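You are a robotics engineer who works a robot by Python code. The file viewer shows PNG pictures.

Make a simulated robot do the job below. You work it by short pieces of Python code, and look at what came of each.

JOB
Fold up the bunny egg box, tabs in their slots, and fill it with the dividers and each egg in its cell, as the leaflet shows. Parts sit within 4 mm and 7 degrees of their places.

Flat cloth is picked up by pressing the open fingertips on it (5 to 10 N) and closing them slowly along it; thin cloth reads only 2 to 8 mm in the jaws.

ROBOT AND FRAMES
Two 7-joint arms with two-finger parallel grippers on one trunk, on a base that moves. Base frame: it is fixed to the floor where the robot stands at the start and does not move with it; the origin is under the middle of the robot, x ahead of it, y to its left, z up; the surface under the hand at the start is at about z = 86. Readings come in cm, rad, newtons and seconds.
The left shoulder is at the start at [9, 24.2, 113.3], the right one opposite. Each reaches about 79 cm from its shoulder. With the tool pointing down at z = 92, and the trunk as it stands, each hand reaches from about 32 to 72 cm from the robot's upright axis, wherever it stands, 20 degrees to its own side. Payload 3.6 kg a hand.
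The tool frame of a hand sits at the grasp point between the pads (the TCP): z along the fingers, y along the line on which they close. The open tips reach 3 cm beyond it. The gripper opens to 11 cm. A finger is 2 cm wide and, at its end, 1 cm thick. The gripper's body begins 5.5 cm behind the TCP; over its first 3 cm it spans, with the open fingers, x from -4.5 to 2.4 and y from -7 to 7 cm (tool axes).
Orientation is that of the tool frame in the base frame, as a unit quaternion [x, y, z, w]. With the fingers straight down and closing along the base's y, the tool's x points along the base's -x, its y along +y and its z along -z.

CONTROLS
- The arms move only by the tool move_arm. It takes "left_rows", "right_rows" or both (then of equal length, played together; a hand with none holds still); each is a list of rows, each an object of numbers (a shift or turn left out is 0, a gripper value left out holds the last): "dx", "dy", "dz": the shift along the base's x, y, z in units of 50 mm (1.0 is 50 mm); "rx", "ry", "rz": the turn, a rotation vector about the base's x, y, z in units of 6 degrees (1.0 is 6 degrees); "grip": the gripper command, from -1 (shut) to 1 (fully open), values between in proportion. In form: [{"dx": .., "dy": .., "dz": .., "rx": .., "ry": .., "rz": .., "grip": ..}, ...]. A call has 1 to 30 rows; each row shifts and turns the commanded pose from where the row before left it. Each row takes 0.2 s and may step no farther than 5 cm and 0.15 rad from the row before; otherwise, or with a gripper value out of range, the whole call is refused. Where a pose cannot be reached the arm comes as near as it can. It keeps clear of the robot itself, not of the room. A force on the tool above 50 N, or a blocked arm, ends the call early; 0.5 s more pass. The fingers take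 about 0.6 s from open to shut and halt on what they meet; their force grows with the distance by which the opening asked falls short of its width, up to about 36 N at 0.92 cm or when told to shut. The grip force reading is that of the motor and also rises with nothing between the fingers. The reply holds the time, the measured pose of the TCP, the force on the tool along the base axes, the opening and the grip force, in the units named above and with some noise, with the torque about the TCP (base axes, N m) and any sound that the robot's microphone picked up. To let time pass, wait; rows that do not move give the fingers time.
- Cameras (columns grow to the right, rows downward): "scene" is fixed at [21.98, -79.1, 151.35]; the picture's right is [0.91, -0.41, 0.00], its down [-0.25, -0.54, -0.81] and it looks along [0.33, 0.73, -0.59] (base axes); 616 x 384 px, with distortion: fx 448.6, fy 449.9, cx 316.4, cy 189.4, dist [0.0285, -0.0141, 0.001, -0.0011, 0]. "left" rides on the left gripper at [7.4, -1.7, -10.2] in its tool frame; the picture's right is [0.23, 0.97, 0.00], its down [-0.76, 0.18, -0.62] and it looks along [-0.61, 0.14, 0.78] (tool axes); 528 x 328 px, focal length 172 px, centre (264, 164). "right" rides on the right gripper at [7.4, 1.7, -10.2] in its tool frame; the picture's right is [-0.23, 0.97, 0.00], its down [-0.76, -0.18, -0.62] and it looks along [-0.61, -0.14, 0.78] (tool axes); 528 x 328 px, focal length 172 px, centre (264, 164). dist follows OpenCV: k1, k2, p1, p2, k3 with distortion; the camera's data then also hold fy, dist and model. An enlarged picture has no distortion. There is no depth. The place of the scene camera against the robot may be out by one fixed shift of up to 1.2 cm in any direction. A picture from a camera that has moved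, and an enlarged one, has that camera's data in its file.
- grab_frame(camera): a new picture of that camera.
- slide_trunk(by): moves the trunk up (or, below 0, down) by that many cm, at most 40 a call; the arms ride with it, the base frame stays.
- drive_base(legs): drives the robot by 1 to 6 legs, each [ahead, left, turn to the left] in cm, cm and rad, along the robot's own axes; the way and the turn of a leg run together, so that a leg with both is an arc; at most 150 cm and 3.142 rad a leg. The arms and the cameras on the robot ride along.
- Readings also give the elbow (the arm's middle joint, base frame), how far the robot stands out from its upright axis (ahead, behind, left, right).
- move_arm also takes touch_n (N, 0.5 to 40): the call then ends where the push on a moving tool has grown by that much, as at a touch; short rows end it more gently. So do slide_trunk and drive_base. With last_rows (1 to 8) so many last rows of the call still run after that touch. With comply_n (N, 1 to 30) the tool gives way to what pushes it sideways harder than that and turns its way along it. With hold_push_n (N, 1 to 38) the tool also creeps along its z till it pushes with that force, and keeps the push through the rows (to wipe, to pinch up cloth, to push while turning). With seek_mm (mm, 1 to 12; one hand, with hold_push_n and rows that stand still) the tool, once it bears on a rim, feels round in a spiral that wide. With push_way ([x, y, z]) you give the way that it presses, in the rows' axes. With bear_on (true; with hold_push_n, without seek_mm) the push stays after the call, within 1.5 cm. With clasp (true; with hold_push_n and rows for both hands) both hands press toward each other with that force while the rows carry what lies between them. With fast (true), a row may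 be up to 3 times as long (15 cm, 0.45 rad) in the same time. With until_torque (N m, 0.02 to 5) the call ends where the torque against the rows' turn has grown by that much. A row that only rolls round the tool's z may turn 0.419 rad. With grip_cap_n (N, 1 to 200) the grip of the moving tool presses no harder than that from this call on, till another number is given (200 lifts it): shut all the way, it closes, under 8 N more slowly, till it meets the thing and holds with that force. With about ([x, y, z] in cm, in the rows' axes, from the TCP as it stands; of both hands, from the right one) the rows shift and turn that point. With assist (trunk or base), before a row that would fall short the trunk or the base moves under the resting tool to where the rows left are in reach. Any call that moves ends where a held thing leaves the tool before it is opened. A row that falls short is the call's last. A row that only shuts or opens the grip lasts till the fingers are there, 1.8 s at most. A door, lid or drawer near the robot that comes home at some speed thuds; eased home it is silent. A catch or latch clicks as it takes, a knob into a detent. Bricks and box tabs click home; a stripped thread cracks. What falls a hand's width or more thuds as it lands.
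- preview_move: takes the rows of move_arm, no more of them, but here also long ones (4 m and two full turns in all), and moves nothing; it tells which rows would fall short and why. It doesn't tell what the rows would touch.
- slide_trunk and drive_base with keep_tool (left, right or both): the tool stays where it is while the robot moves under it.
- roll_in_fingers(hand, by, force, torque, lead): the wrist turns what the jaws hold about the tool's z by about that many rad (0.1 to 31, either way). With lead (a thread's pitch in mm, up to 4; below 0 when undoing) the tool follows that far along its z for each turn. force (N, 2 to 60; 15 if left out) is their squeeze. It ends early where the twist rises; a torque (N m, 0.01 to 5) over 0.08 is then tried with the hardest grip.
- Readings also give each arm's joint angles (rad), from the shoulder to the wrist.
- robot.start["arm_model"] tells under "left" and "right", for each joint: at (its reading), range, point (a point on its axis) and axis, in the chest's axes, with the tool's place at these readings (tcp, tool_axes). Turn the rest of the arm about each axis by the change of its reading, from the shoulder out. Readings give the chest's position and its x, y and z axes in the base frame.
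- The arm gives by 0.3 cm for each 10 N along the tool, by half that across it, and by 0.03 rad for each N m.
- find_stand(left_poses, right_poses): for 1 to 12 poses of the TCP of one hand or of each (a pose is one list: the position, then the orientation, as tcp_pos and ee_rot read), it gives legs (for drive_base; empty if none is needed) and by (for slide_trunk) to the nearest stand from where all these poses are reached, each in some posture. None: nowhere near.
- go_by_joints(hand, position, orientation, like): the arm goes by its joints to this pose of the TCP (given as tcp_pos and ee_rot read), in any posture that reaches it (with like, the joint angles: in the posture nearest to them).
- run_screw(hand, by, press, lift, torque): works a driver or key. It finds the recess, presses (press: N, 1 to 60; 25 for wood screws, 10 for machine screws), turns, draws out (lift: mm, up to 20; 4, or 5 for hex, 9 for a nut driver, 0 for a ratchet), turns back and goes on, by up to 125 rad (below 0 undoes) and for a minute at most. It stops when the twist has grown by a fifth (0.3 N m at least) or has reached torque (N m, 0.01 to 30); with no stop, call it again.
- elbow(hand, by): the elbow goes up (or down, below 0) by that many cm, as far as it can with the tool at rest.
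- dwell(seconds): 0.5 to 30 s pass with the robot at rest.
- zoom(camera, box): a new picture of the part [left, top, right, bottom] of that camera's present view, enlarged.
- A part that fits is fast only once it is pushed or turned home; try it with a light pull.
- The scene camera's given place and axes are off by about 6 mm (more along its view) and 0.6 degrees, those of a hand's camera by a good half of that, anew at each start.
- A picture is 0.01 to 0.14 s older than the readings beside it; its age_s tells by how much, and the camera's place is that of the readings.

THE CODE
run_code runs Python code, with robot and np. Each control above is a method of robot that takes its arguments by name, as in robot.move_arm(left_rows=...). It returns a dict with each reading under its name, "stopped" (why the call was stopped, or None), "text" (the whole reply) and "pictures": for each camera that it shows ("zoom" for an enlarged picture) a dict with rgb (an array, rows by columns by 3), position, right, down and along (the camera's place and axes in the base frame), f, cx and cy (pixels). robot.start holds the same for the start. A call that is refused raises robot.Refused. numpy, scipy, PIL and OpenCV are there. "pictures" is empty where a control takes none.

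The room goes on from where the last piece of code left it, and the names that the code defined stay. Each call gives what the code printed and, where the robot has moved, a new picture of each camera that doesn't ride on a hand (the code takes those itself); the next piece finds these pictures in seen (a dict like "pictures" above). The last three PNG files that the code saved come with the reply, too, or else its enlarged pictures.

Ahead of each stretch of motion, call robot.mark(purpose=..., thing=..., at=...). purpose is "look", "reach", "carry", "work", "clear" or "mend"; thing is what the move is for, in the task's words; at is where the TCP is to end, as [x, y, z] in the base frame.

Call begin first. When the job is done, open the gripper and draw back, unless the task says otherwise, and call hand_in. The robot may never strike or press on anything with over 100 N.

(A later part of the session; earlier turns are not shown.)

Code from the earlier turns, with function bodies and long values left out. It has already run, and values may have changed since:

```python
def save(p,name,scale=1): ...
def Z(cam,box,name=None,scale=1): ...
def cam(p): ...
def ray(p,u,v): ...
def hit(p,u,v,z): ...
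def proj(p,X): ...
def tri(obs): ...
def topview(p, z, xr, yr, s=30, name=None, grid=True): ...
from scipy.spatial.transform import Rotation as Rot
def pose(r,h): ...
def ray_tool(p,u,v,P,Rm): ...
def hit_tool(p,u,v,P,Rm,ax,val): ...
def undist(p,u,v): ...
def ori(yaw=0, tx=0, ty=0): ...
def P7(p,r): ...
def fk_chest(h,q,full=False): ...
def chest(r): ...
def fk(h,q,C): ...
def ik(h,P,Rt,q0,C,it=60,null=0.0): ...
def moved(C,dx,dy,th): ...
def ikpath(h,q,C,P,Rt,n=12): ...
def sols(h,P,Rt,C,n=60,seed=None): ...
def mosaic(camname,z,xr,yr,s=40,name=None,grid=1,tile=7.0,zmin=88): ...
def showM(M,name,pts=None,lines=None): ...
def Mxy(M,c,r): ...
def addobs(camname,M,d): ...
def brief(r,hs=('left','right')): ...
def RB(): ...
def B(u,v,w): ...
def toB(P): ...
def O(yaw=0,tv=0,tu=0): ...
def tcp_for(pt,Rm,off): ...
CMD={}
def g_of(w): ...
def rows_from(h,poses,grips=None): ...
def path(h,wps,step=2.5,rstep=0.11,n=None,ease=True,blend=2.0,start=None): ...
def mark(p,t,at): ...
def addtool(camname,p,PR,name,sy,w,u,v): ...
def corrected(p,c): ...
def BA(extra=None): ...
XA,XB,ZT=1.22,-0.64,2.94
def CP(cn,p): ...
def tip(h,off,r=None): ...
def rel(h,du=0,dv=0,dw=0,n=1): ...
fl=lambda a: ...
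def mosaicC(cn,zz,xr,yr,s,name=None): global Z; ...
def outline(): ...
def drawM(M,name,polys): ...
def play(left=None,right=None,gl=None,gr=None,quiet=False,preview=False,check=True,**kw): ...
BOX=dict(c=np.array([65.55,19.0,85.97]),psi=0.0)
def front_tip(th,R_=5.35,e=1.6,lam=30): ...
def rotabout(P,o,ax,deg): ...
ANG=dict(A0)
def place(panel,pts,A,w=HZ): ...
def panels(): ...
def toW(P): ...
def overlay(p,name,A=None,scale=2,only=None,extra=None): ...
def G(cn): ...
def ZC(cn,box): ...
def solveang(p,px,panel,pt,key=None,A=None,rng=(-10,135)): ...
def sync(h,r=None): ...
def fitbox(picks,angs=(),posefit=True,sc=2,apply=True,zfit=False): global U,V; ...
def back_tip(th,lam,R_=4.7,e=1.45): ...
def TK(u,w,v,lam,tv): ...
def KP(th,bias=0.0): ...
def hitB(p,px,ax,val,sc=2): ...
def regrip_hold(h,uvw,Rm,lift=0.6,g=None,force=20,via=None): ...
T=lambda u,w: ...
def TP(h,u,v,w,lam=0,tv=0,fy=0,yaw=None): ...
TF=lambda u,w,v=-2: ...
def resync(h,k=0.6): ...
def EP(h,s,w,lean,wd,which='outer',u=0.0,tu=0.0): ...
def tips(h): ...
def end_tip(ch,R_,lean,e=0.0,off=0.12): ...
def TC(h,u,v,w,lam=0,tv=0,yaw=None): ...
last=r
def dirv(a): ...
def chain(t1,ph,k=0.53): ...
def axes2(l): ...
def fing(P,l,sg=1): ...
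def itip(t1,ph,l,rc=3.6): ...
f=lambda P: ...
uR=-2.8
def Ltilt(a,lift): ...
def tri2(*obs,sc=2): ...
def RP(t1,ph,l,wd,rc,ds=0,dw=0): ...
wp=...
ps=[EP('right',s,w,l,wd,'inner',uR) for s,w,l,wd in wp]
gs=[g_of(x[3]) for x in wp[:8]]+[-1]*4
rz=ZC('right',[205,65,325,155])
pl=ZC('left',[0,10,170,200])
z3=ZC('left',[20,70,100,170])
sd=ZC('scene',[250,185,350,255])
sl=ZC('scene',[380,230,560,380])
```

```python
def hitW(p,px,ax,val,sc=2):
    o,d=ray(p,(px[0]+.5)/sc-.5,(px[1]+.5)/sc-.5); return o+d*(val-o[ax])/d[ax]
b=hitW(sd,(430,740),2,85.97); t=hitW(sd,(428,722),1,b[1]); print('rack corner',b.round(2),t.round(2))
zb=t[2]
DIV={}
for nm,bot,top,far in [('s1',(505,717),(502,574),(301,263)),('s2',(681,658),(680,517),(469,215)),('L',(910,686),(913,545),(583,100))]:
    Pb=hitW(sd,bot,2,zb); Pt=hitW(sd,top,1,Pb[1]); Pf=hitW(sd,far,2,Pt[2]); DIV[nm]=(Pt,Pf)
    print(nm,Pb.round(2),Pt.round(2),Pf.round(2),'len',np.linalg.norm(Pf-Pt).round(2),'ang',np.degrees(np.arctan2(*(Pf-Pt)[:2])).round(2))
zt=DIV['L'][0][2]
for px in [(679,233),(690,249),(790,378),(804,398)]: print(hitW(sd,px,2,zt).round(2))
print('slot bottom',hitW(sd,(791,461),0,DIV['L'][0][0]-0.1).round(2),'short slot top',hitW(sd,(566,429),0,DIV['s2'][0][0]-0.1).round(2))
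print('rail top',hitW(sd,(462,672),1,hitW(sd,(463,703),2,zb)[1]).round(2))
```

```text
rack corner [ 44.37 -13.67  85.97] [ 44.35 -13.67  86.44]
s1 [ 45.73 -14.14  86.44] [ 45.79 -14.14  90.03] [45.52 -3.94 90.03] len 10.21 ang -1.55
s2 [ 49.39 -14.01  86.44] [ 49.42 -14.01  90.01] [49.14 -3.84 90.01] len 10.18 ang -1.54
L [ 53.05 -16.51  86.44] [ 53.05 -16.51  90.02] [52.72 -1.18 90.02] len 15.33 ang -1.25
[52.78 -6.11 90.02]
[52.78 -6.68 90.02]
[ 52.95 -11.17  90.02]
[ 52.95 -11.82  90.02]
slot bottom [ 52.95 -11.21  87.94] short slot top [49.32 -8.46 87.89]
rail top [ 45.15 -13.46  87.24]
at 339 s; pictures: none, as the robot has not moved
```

```python
def OW(yaw,tv=0,tu=0,psi=0): return Rot.from_euler('z',psi,degrees=True)*ori(yaw,tv,tu)
def TW(P,Rm): return (tcp_for(np.array(P,float),Rm,[.17,0,ZT]),Rm)
def tipW(h,r=None):
    P,Rm=pose(r or last,h); return P+Rm.apply([.17,0,ZT])
Pc,Rc=CMD['right']; Pm,Rm_=pose(last,'right'); print(Pm-Pc)
a=[(Pc+[0,0,0.35],Rc),(Pc+[0,0,0.65],Rc),(Pc+[0,0,0.8],Rc),(Pc+[0,0,1.2],Rc)]
RS=OW(90,0,0,1.45)
s1c=(DIV['s1'][0]+DIV['s1'][1])/2
pre=TW([s1c[0]+0.05,s1c[1]-2.2,92.5],RS)
b=path('right',[(Pc+[0,0,6.2],Rc),TW([55,-2,96.5],OW(40)),TW([47.5,-9.5,95.5],OW(82)),pre],step=2.6,rstep=0.14,blend=2.5,start=a[-1])
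rp=a+b; gr=[None,g_of(1.4),g_of(2.2)]
# left: carry the box
resync('left',0.7); L0=CMD['left']; d=np.array([0,-10.4,0])
Rq=Rot.from_euler('z',1.1,degrees=True)
cp=path('left',[(L0[0]+[0,-0.3,0.7],L0[1]),(L0[0]+d+[0,0.3,0.7],Rq*L0[1]),(L0[0]+d+[0,0,-0.03],Rq*L0[1])],step=1.3,blend=0.8)
lp=[L0]*9+cp; print(len(rp),len(lp))
play(left=lp,right=rp,preview=True)
```

```text
[-0.10264217  0.12669998  0.68      ]
23 21
every row is in reach
at 339 s; pictures: scene
```

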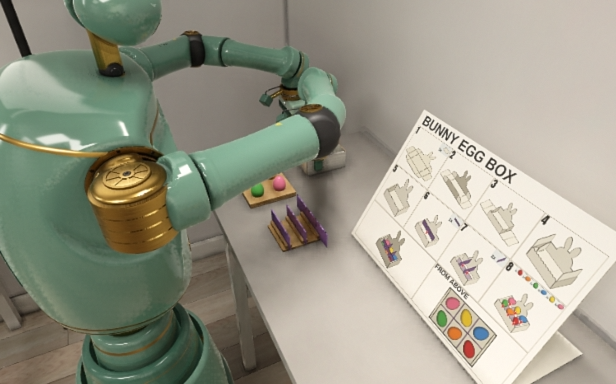

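```python
up=a+path('right',[(Pc+[0,0,6.0],Rc)],step=2.2,start=a[-1],ease=False)
mark('clear','right end of the box',up[-1][0])
r=play(right=up,gr=gr,quiet=True)
z3=ZC('left',[0,40,110,215]); save(z3,'z3.png',2)
b=path('right',[TW([55,-2,96.5],OW(40)),TW([47.5,-9.5,95.5],OW(82)),pre],step=2.6,rstep=0.14,blend=2.5)
mark('carry','box (back onto the table); right hand to the short divider',cp[-1][0])
r=play(left=[L0]*2+cp,right=b); print(tipW('right'))
pr=G('right'); save(pr,'r.png',2)
```

```text
t=345.0 stopped=None
 left: p=[63.26, 16.29, 90.45] q=[0.005, 1.0, 0.001, 0.002] F=[0.7, 1.0, 5.1] M=[0.07, 0.1, -0.02] w=0.6 gf=21.8
 right: p=[45.62, -11.07, 95.42] q=[0.718, -0.696, 0.003, 0.0] F=[-0.6, -0.1, 0.7] M=[0.02, -0.01, 0.0] w=2.26 gf=0.0 
 left joints allow a turn about the tool's z of: [5.061, -1.396] | right joints allow a turn about the tool's z of: [3.142, -4.363]
[ 45.63795327 -11.25219425  92.48078532]
at 345 s; pictures: scene, z3.png, r.png
```

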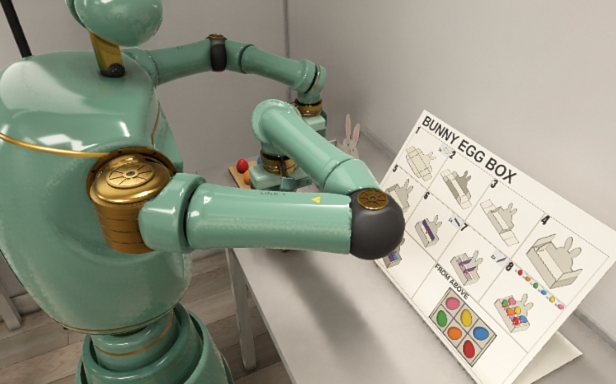

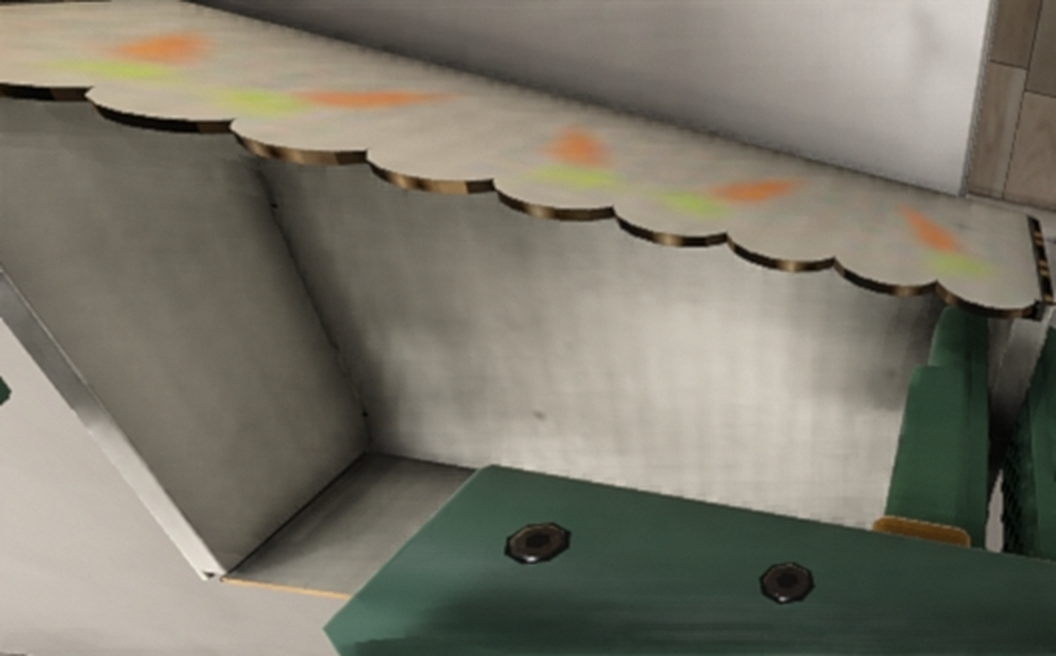

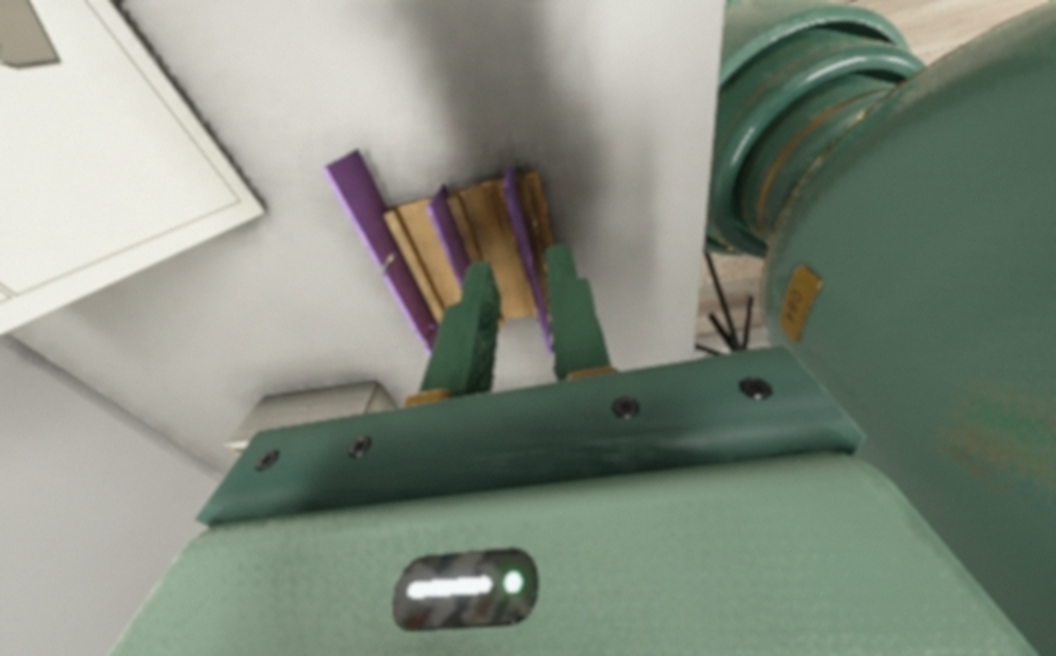

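```python
rz=ZC('right',[150,65,290,185]); save(rz,'rz.png',2)
rz2=ZC('right',[230,75,300,185]); save(rz2,'rz2.png',2)
pl=ZC('left',[0,10,170,200]); save(pl,'lz.png',2)
```

```text
at 345 s; pictures: rz.png, rz2.png, lz.png
```

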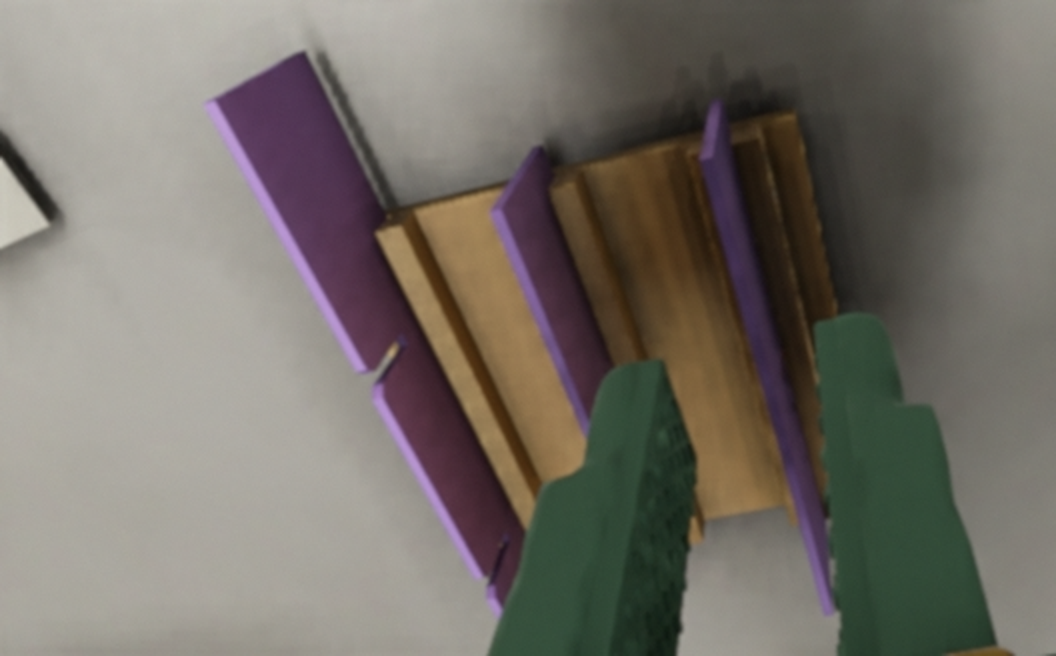

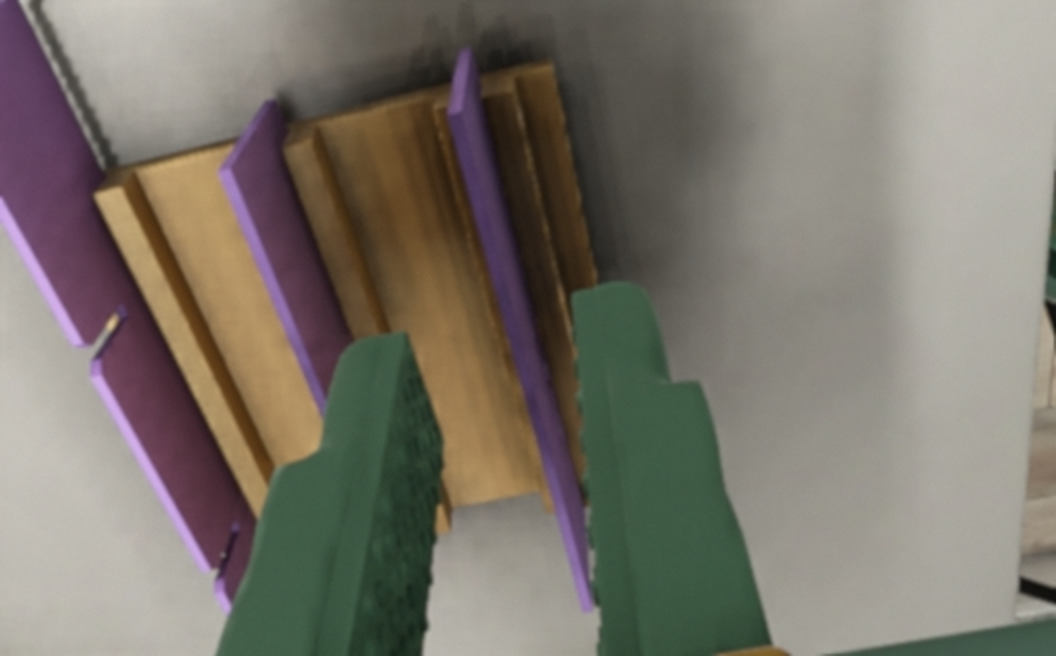

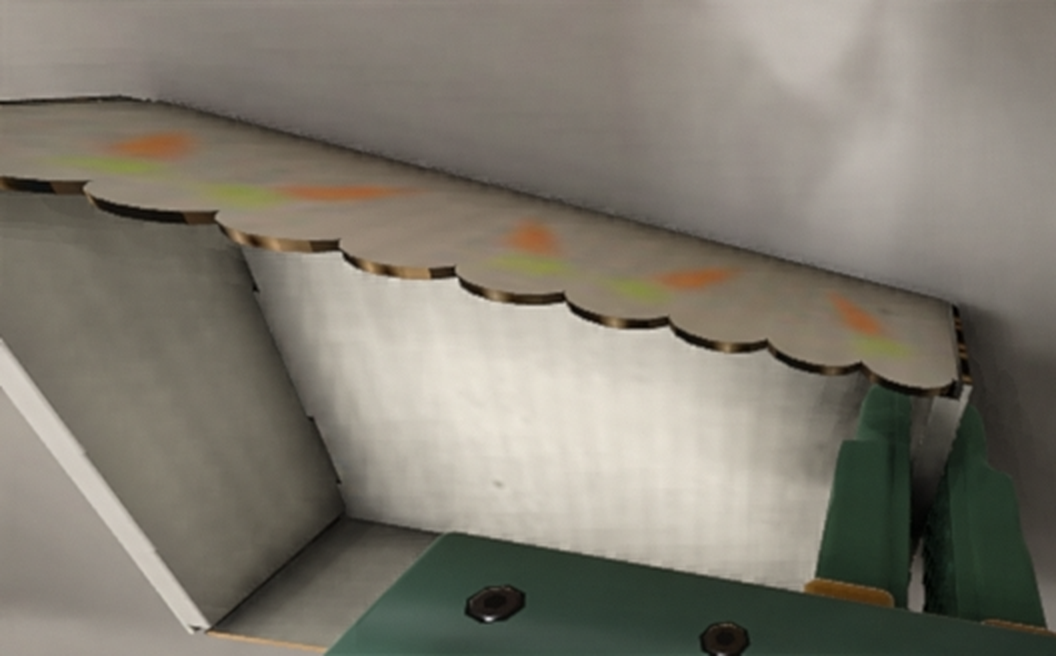

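```python
for nm,px,spx in [('s1 near top',(707,158),(502,574)),('s1 far top',(828,613),(301,263)),('s2 near top',(497,211),(680,517)),('L near top',(211,104),(913,545)),('L slot a',(361,372),(804,398)),('L slot a2',(377,392),(790,378)),('L slot b',(480,577),(690,249)),('L slot b2',(490,595),(679,233)),('s1 near bot',(717,103),(505,717)),('L near bot',(304,52),(910,686))]:
    X,e=tri2((rz,px),(sd,spx)); print(nm,X.round(2),e,hitW(rz,px,2,90.02 if 'bot' not in nm else 86.44).round(2))
BOX['c']=np.array([65.8,8.05,85.97]); BOX['psi']=0
ANG.update(R1=90,R2=90,R3=90,L1=90,L2=90,L3=90,F=90,K=90,FL=90,FR=90,KL=90,KR=90)
picks=[(pl,(194,630),'R1',(5.42,-13.1),0.085),(pl,(956,305),'B',(-5.42,8.52),0.085),(pl,(965,383),'L1',(-5.42,13.1),0.085),(pl,(150,99),'B',(-5.42,-8.52),0.085),
       (pl,(345,516),'B',(5.3,-7.86),0.17),(pl,(342,485),'B',(4.01,-7.8),0.17),(pl,(313,417),'B',(1.72,-7.8),0.17),(pl,(258,291),'B',(-1.72,-7.8),0.17)]
fitbox(picks,apply=True)
print(tips('left'))
```

```text
s1 near top [ 45.75 -14.18  90.07] [0.03, 0.03] [ 45.73 -14.15  90.02]
s1 far top [45.46 -4.14 90.2 ] [0.0, 0.0] [45.48 -3.98 90.02]
s2 near top [ 49.37 -14.04  90.03] [0.04, 0.04] [ 49.34 -14.04  90.02]
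L near top [ 53.06 -16.49  89.99] [0.01, 0.01] [ 53.04 -16.49  90.02]
L slot a [ 53.02 -11.68  89.89] [0.0, 0.0] [ 52.95 -11.74  90.02]
L slot a2 [ 52.85 -11.32  90.12] [0.05, 0.05] [ 52.85 -11.29  90.02]
L slot b [52.91 -6.36 89.74] [0.0, 0.0] [52.76 -6.57 90.02]
L slot b2 [52.9  -5.82 89.76] [0.0, 0.0] [52.75 -6.03 90.02]
s1 near bot [ 45.75 -14.09  86.39] [0.0, 0.0] [ 45.75 -14.1   86.44]
L near bot [ 53.03 -16.49  86.42] [0.03, 0.03] [ 52.99 -16.5   86.44]
box [65.8  8.1] -0.56 {} err [0.11 0.03 0.14 0.15 0.16 0.07 0.07 0.05]
('outer', array([-2.9 ,  8.47,  1.54]), 'inner', array([-2.9 ,  7.87,  1.54]))
at 345 s; pictures: none, as the robot has not moved
```

```python
Pc,Rc=CMD['left']; Pm=pose(last,'left')[0]; print(Pm-Pc)
a=[(Pc+[0,0,0.15],Rc),(Pc+[0,0,0.3],Rc),(Pc+[0,0,0.45],Rc),(Pc+[0,0,0.9],Rc)]
up=a+path('left',[(Pc+[0,0,5.8],Rc)],step=2.2,start=a[-1],ease=False)
mark('clear','left end of the box',up[-1][0])
r=play(left=up,gl=[None,g_of(1.4),g_of(2.2)],quiet=True)
bl=ZC('left',[60,20,330,190]); save(bl,'bl.png',2)
RL=OW(-90,25,0,1.3)
lp=path('left',[TW([58,8,96.5],OW(-40,10)),TW([53.2,-1.8,94.8],OW(-86,24)),TW([52.77,-3.5,92.0],RL)],step=2.6,rstep=0.14,blend=2.5)
resync('right',0.7)
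rp=[CMD['right']]*4+path('right',[TW([45.67,-11.25,88.3],RS)],step=0.9)
mark('reach','long divider (left hand), short divider (right hand)',lp[-1][0])
r=play(left=lp,right=rp); print(tipW('left'),tipW('right'))
lz=ZC('left',[190,60,350,190]); save(lz,'lz.png',2)
rz=ZC('right',[200,60,320,185]); save(rz,'rz.png',2)
```

```text
[0.02490826 0.11776207 0.03871139]
t=350.6 stopped=None
 left: p=[52.63, -2.27, 94.58] q=[0.683, 0.698, -0.15, 0.154] F=[0.8, 0.4, 1.7] M=[0.02, 0.0, -0.01] w=2.2 gf=0.1
 right: p=[45.63, -11.03, 91.28] q=[0.715, -0.7, 0.002, 0.001] F=[0.2, 0.0, 0.4] M=[-0.01, -0.01, -0.03] w=2.26 gf=0.1 
 left joints allow a turn about the tool's z of: [4.014, -2.618] | right joints allow a turn about the tool's z of: [2.443, -4.189]
[52.65633453 -3.34996888 91.84038804] [ 45.63789043 -11.21238119  88.34075267]
at 351 s; pictures: scene, bl.png, lz.png, rz.png
```

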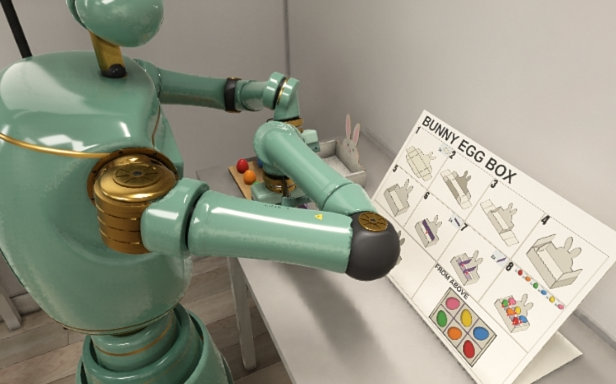

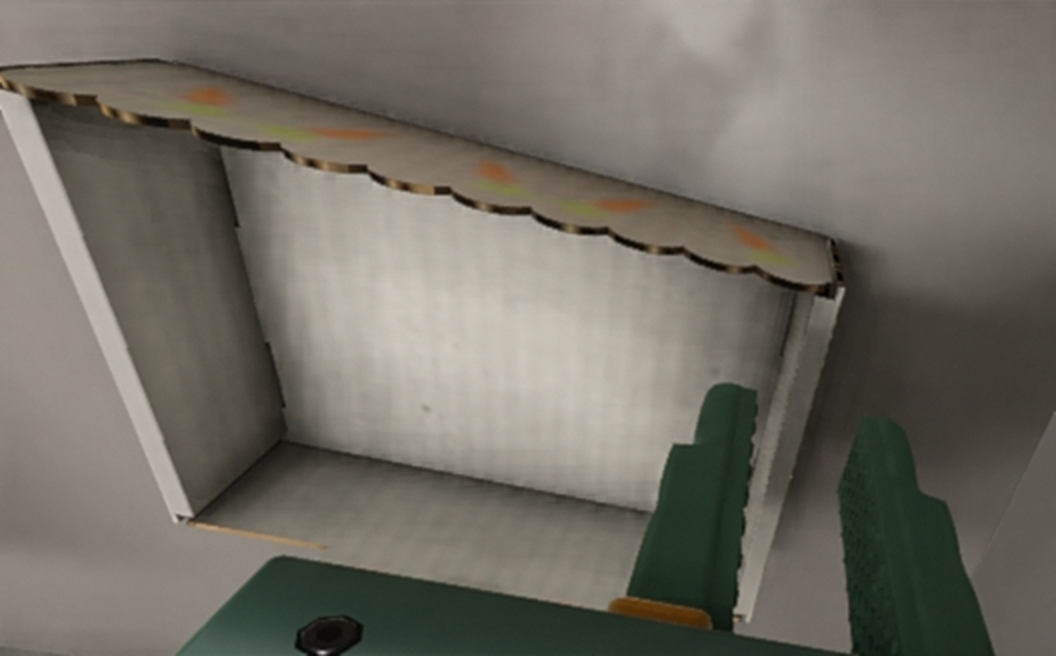

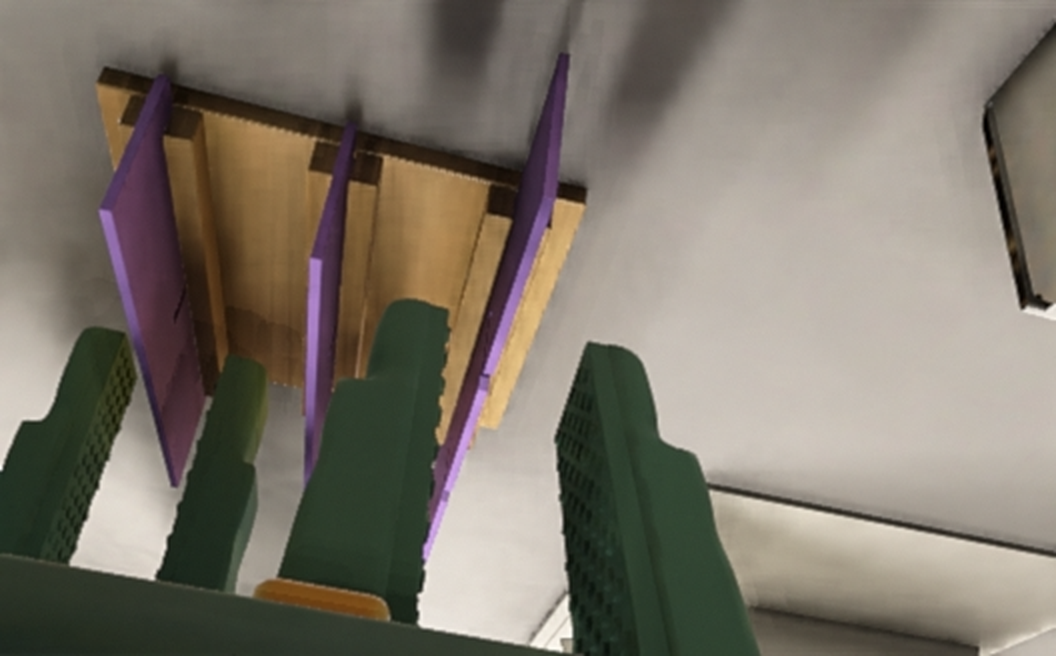

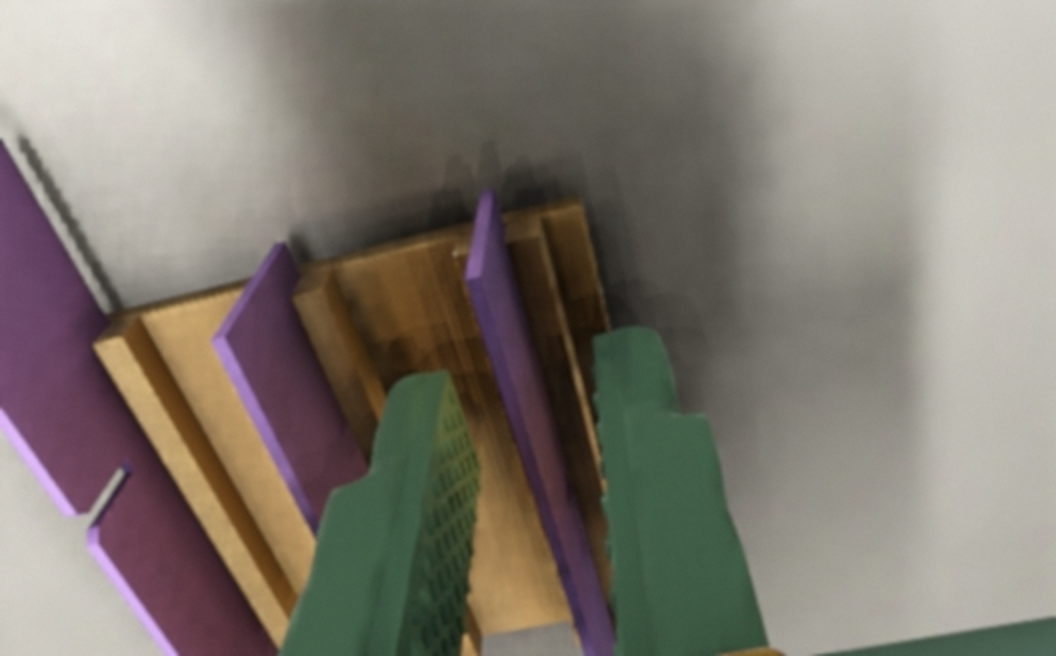

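```python
print('left cam: L top end',hitW(lz,(550,199),2,90.02).round(2),'bot',hitW(lz,(564,55),2,86.44).round(2),'slot',hitW(lz,(484,380),2,90.02).round(2),'slot2',hitW(lz,(445,496),2,90.02).round(2),'far',hitW(lz,(427,558),2,90.02).round(2))
print('left cam: s2',hitW(lz,(317,260),2,90.02).round(2),'s1',hitW(lz,(107,210),2,90.02).round(2),hitW(lz,(175,485),2,90.02).round(2))
print('right cam: s1',hitW(rz,(474,277),2,90.02).round(2),hitW(rz,(587,655),2,90.02).round(2),'bot',hitW(rz,(488,193),2,86.44).round(2),'s2',hitW(rz,(220,340),2,90.02).round(2))
for h,p,pxs in (('left',lz,((447,309),(589,343))),('right',rz,((447,372),(594,338)))):
    P,Rm=pose(last,h); wd=last[h+'_width']; out=[]
    for px in pxs:
        o,d=ray(p,(px[0]+.5)/2-.5,(px[1]+.5)/2-.5); o=Rm.inv().apply(o-P); d=Rm.inv().apply(d); out.append((o+d*(ZT-o[2])/d[2]).round(2))
    print(h,wd,out)
picks=[(bl,(179,519),'R1',(5.42,-13.1),0.085),(bl,(834,241),'B',(-5.42,8.52),0.085),(bl,(841,288),'L1',(-5.42,13.1),0.085),(bl,(157,59),'B',(-5.42,-8.52),0.085),
       (bl,(287,440),'B',(5.3,-7.86),0.17),(bl,(285,407),'B',(4.01,-7.8),0.17),(bl,(270,343),'B',(1.72,-7.8),0.17),(bl,(238,226),'B',(-1.72,-7.8),0.17),(bl,(744,620),'L1',(5.42,13.1),0.085),(lz,(989,110),'B',(-5.42,-8.52),0.085),(lz,(1025,306),'R1',(-5.42,-13.1),0.085)]
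fitbox(picks,apply=True)
```

```text
left cam: L top end [52.63 -1.37 90.02] bot [52.6  -1.37 86.44] slot [52.68 -6.42 90.02] slot2 [ 52.83 -11.77  90.02] far [ 53.02 -15.9   90.02]
left cam: s2 [49.05 -4.06 90.02] s1 [45.41 -4.1  90.02] [ 45.64 -14.3   90.02]
right cam: s1 [ 45.86 -14.14  90.02] [45.75 -6.88 90.02] bot [ 45.88 -14.09  86.44] s2 [ 49.51 -14.02  90.02]
left 2.2 [array([ 0.88, -1.24,  2.94]), array([0.85, 1.18, 2.94])]
right 2.26 [array([ 1.05, -1.35,  2.94]), array([1.07, 1.08, 2.94])]
box [65.8   8.08] -0.62 {} err [0.1  0.04 0.07 0.15 0.12 0.11 0.11 0.07 0.14 0.17 0.08]
at 351 s; pictures: none, as the robot has not moved
```

```python
resync('left',1.0)
lp=path('left',[TW([52.67,-4.05,88.4],RL)],step=1.0)
Pc,Rc=CMD['right']; rp=[(Pc+[0.03,0,0],Rc)]
N=len(lp); lp+= [lp[-1]]*4
gl=[None]*(N-1)+[g_of(1.6),g_of(0.9),-1]
mark('reach','long divider',lp[-1][0])
r=play(left=lp,right=rp,gl=gl,gr=gl,grip_cap_n=25); print(tipW('left'),tipW('right'))
lz=ZC('left',[190,60,350,190]); save(lz,'lz.png',2)
rz=ZC('right',[200,60,320,185]); save(rz,'rz.png',2)
```

```text
t=353.9 stopped=None
 left: p=[52.73, -2.98, 91.28] q=[0.683, 0.697, -0.152, 0.155] F=[0.0, 0.2, 0.2] M=[-0.01, 0.04, 0.01] w=0.09 gf=35.6
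 right: p=[45.68, -11.02, 91.25] q=[0.715, -0.699, 0.001, 0.001] F=[-0.6, 0.5, 0.5] M=[0.03, 0.0, 0.03] w=0.13 gf=22.2 
 left joints allow a turn about the tool's z of: [3.665, -2.443] | right joints allow a turn about the tool's z of: [2.443, -4.189]
[52.75169232 -4.07221582 88.54520676] [ 45.68394084 -11.19827154  88.3104926 ]
at 354 s; pictures: scene, lz.png, rz.png
```

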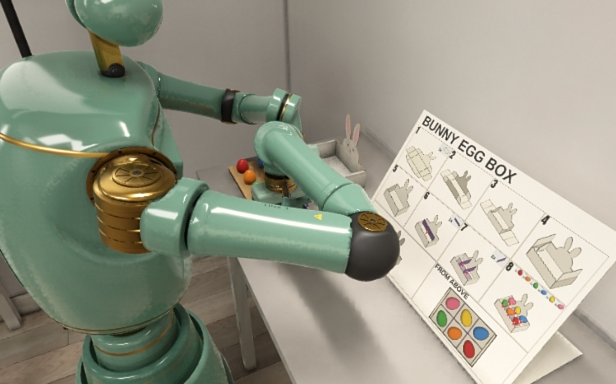

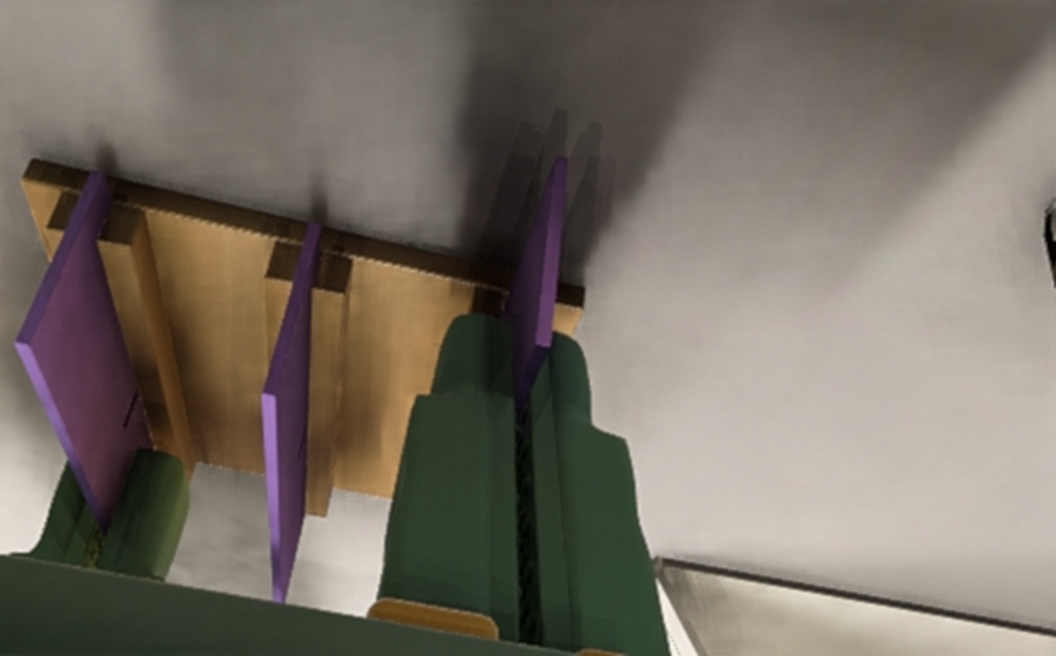

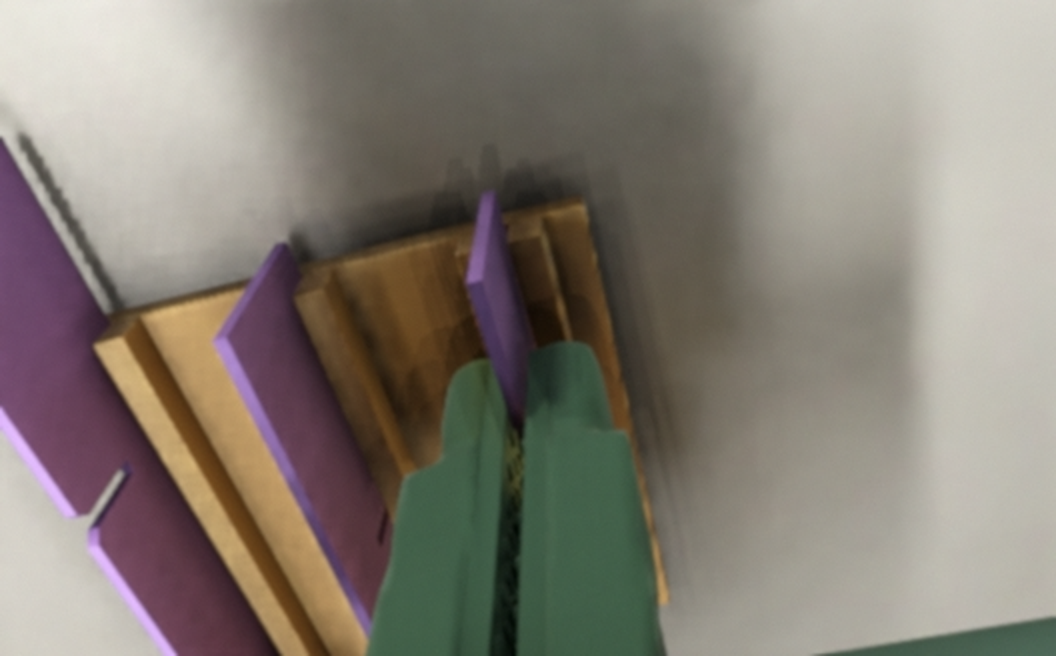

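```python
Le=hitW(lz,(543,345),2,90.02); Se=hitW(rz,(474,279),2,90.02); print(Le.round(2),Se.round(2))
HOLD={}
def sethold(h,name,ycen):
    P,Rm=pose(last,h); n=Rm.apply([0,1,0]); n=n*np.sign(n[0]); a=np.cross([0,0,1],n); a/=np.linalg.norm(a); up=np.cross(n,a)
    T=tipW(h); C=T+up*((86.44-T[2])/up[2]); C=C+a*((ycen-C[1])/a[1])
    Rd=Rot.from_matrix(np.c_[n,a,up]); HOLD[h]=(Rm.inv().apply(C-P),Rm.inv()*Rd); print(name,C.round(2),Rd.as_euler('zyx',degrees=True).round(2))
sethold('left','L',Le[1]-7.67); sethold('right','s1',Se[1]+5.09)
def DP(h,u,v,w,yaw=0,extra=None):
    """hand pose that puts the held divider's bottom middle at (u,v,w)"""
    Rd=RB()*Rot.from_euler('z',yaw,degrees=True)
    if extra is not None: Rd=extra*Rd
    Rm=Rd*HOLD[h][1].inv(); return (B(u,v,w)-Rm.apply(HOLD[h][0]),Rm)
def dnow(h):
    P,Rm=pose(last,h); return toB(P+Rm.apply(HOLD[h][0])).round(2),(RB().inv()*Rm*HOLD[h][1]).as_euler('zyx',degrees=True).round(2)
resync('left',1.0); resync('right',1.0)
Pc,Rc=CMD['left']
lp=[(Pc+[0,0,z],Rc) for z in (0.3,0.9,1.9)]
lp+=path('left',[(Pc+[0.6,0,6.6],Rc),DP('left',-4,-2.5,7.3),DP('left',0,0,6.9),DP('left',0,0,5.5)],step=2.4,blend=2.5,start=lp[-1])
Pr,Rr=CMD['right']
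rp=[(Pr,Rr)]*7+[(Pr+[0,0,z],Rr) for z in (0.3,0.9,1.9)]
rp+=path('right',[(Pr+[0,0,6.2],Rr)],step=1.8,start=rp[-1],ease=False)
print(len(lp),len(rp))
mark('carry','long divider',lp[-1][0])
r=play(left=lp,right=rp); print(dnow('left'))
lz=ZC('left',[150,40,390,190]); save(lz,'lz.png',2)
sz=ZC('scene',[270,100,400,220]); save(sz,'sz.png',2)
rz=G('right'); save(rz,'r.png',2)
```

```text
[52.66 -1.28 90.02] [ 45.82 -13.99  90.02]
L [52.85 -8.95 86.44] [ 1.16  0.01 -0.  ]
s1 [45.63 -8.9  86.44] [ 1.3  0.  -0. ]
19 13
t=358.2 stopped=None
 left: p=[65.9, 13.94, 96.18] q=[0.694, 0.687, -0.153, 0.153] F=[0.9, -0.3, 0.4] M=[0.02, 0.03, 0.01] w=0.09 gf=36.1
 right: p=[45.69, -11.05, 97.43] q=[0.715, -0.699, 0.001, 0.001] F=[0.2, 0.2, 0.6] M=[0.0, -0.03, -0.04] w=0.13 gf=22.1 
 left joints allow a turn about the tool's z of: [3.491, -3.84] | right joints allow a turn about the tool's z of: [3.316, -4.363]
(array([ 0.06, -0.1 ,  5.36]), array([ 0.07, -0.12,  0.1 ]))
at 358 s; pictures: scene, lz.png, sz.png, r.png
```

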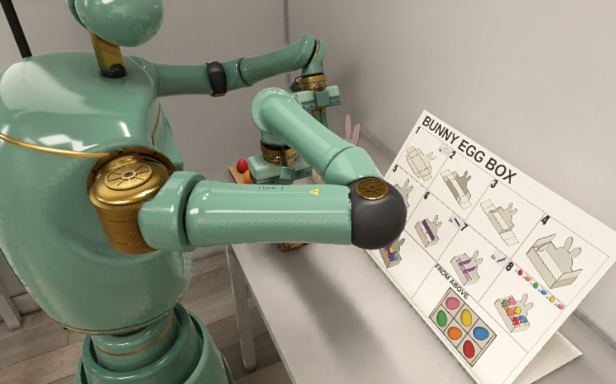

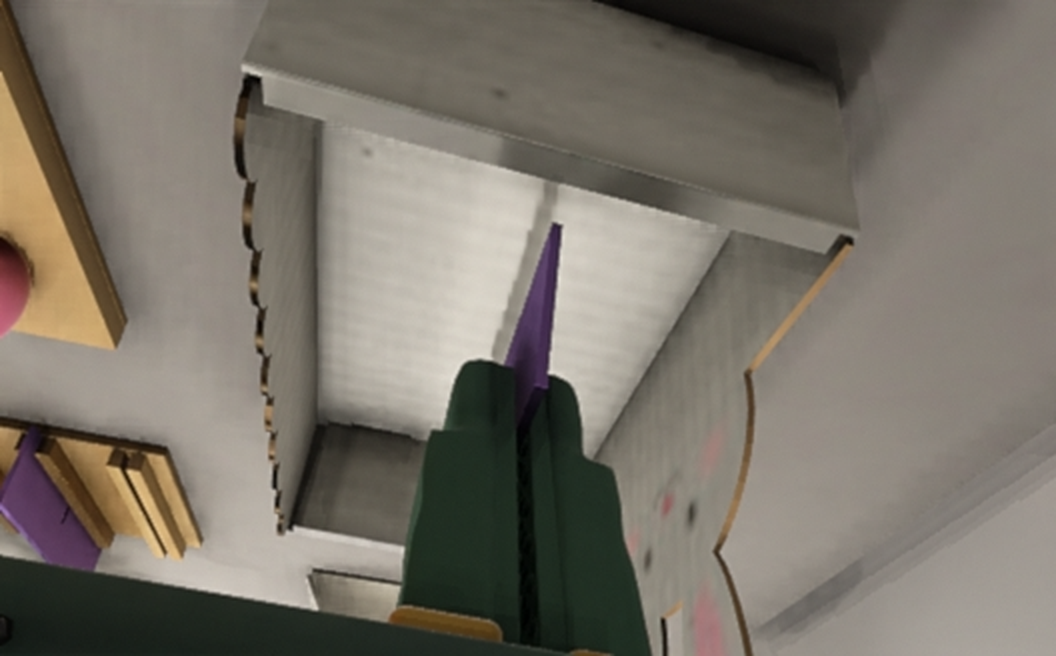

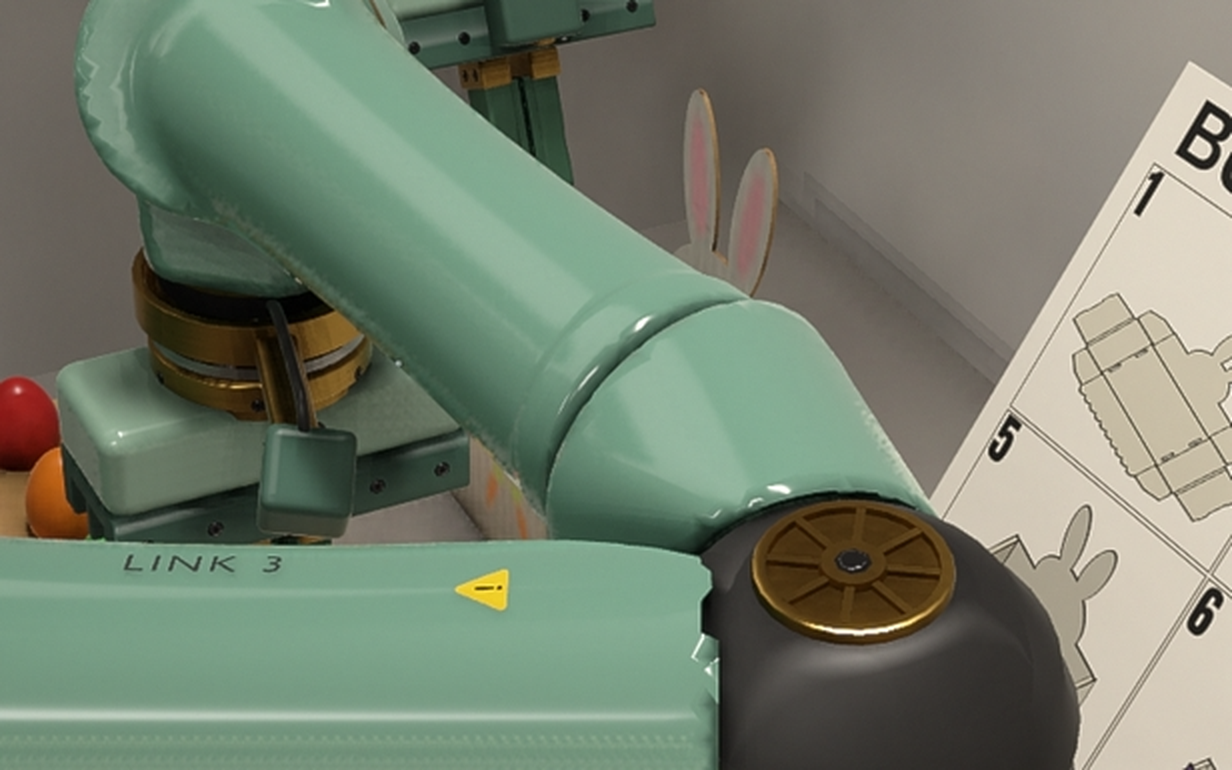

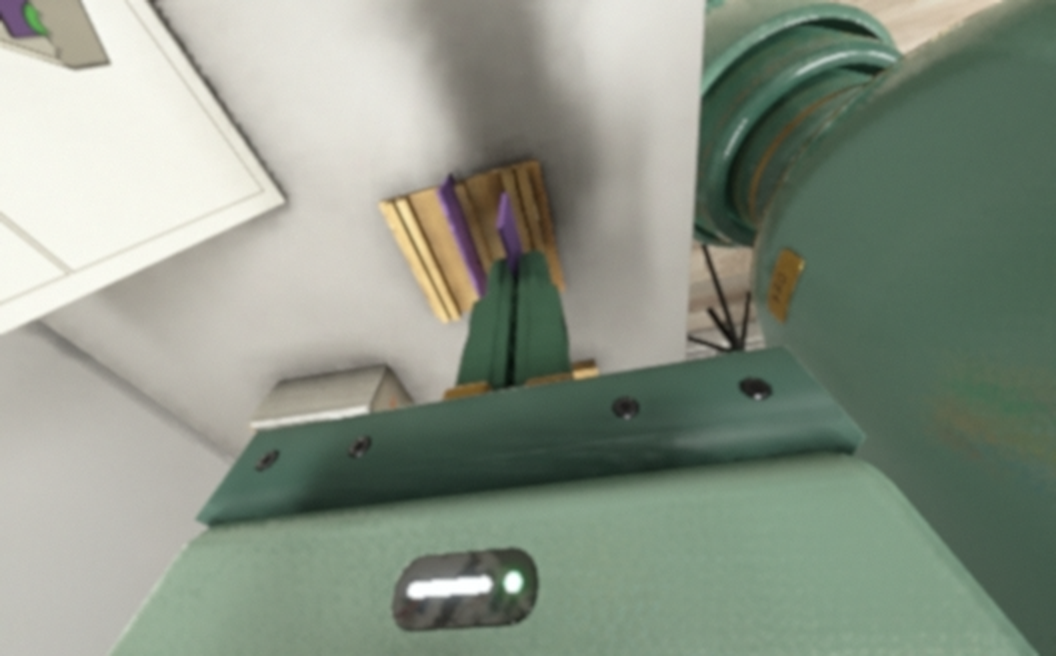

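```python
c,a=dnow('left')
print('div end bottom',hitB(lz,(558,225),2,c[2]).round(2),'top',hitB(lz,(543,389),2,c[2]+3.58).round(2))
for nm,px,w in [('strip in front',(265,106),4.75),('strip in back',(826,252),4.75),('wall out front',(243,66),4.67),('wall out back',(858,232),4.67),('floor corner FR',(320,422),0.17),('right strip in front',(293,525),4.75),('floor front line',(318,200),0.17),('floor back line',(725,236),0.17),('floor back line2',(594,455),0.17),('back wall top',(850,246),4.7)]:
    print(nm,hitB(lz,px,2,w).round(2))
```

```text
div end bottom [0.01 7.51 5.36] top [0.06 7.38 8.94]
strip in front [-5.25  7.83  4.75]
strip in back [5.05 7.93 4.75]
wall out front [-5.58  8.37  4.67]
wall out back [5.37 8.43 4.67]
floor corner FR [-5.28 -8.06  0.17]
right strip in front [-5.25 -7.88  4.75]
floor front line [-5.35  2.15  0.17]
floor back line [5.07 4.24 0.17]
floor back line2 [ 5.12 -6.4   0.17]
back wall top [5.41 8.14 4.7 ]
at 358 s; pictures: none, as the robot has not moved
```

```python
resync('left',1.0)
lp=path('left',[DP('left',-0.06,0.05,4.9,0.25),DP('left',-0.06,0.05,0.1,0.25)],step=0.55,blend=0.4)
mark('carry','long divider',lp[-1][0])
r=play(left=lp,touch_n=3.0); print(dnow('left'))
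lz=ZC('left',[130,40,400,190]); save(lz,'lz.png',2)
```

```text
t=361.3 stopped=None
 left: p=[65.7, 14.24, 90.98] q=[0.693, 0.687, -0.157, 0.154] F=[-0.4, 0.4, -1.0] M=[0.01, -0.01, -0.03] w=0.09 gf=36.0
 right: p=[45.69, -11.06, 97.43] q=[0.715, -0.699, 0.001, 0.001] F=[0.5, -0.3, -0.4] M=[0.0, -0.04, -0.01] w=0.13 gf=22.8 
 left joints allow a turn about the tool's z of: [3.316, -3.316]
(array([-0.16,  0.16,  0.2 ]), array([ 0.09,  0.13, -0.32]))
at 361 s; pictures: scene, lz.png
```

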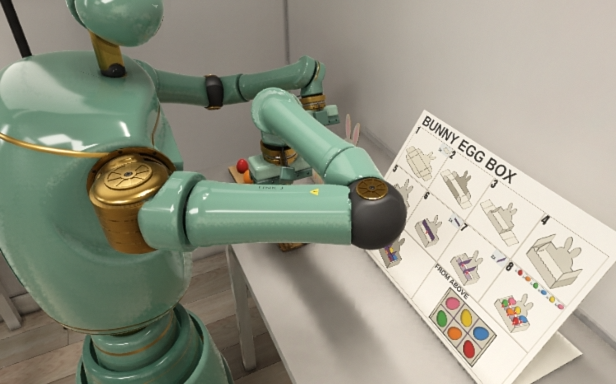

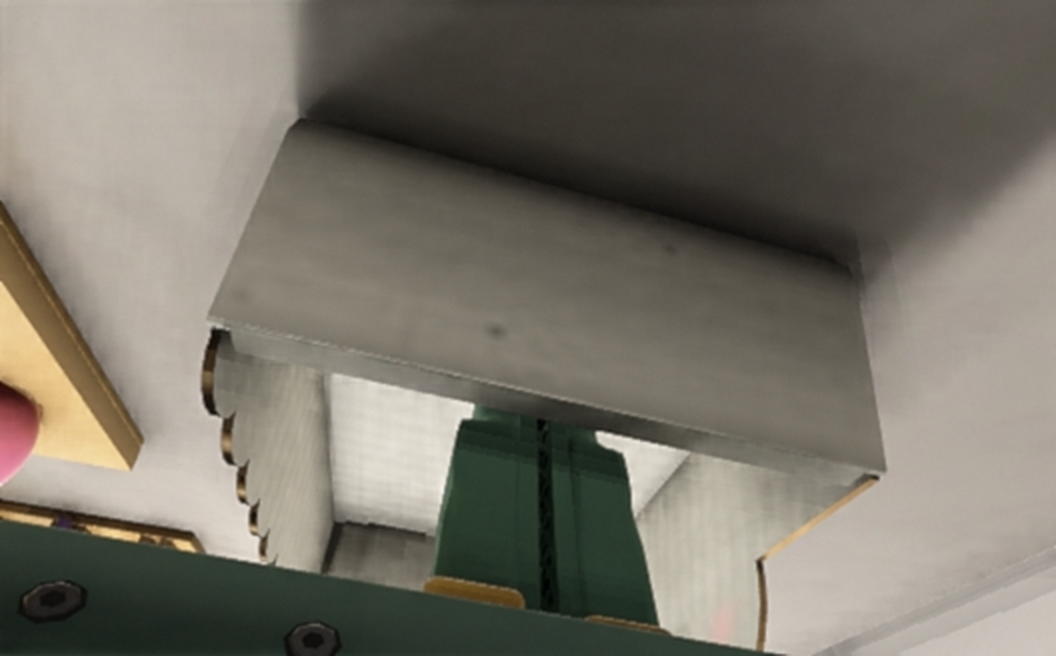

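```python
for nm,px,w in [('wall out front',(208,320),4.67),('wall out back',(885,471),4.67),('bot front',(300,120),0.05),('bot back',(851,270),0.05),('floor corner FR',(336,521),0.17)]:
    print(nm,hitB(lz,px,2,w).round(2))
lp=rel('left',0,-0.05,-0.2,3)
resync('right',1.0)
rp=path('right',[DP('right',-10,-12,7.3,-45),DP('right',-3.2,-3.6,7.2,-88),DP('right',-0.4,-2.6,6.6,-90),DP('right',-0.35,-2.55,5.9,-90)],step=2.4,rstep=0.13,blend=2.0)
mark('carry','first short divider',rp[-1][0])
r=play(left=lp,right=rp); print(dnow('left'),dnow('right'))
rz=ZC('right',[160,40,400,200]); save(rz,'rz.png',2)
lz=ZC('left',[130,40,400,190]); save(lz,'lz.png',2)
sz=ZC('scene',[280,110,410,220]); save(sz,'sz.png',2)
```

```text
wall out front [-5.54  8.33  4.67]
wall out back [5.54 8.39 4.67]
bot front [-5.37  8.44  0.05]
bot back [5.41 8.46 0.05]
floor corner FR [-5.24 -8.18  0.17]
t=365.9 stopped=None
 left: p=[65.75, 14.06, 90.81] q=[0.692, 0.688, -0.156, 0.153] F=[-0.2, -1.0, 2.8] M=[0.03, 0.03, 0.02] w=0.09 gf=36.3
 right: p=[63.33, 5.54, 96.67] q=[0.006, 1.0, 0.0, -0.002] F=[-0.2, -0.6, 0.5] M=[0.01, -0.01, -0.02] w=0.13 gf=22.1 
 left joints allow a turn about the tool's z of: [3.316, -3.316] | right joints allow a turn about the tool's z of: [1.571, -5.411]
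(array([-0.1 , -0.01,  0.02]), array([ 0.25,  0.17, -0.16])) (array([-0.33, -2.57,  5.89]), array([-9.007e+01,  7.000e-02, -0.000e+00]))
at 366 s; pictures: scene, rz.png, lz.png, sz.png
```

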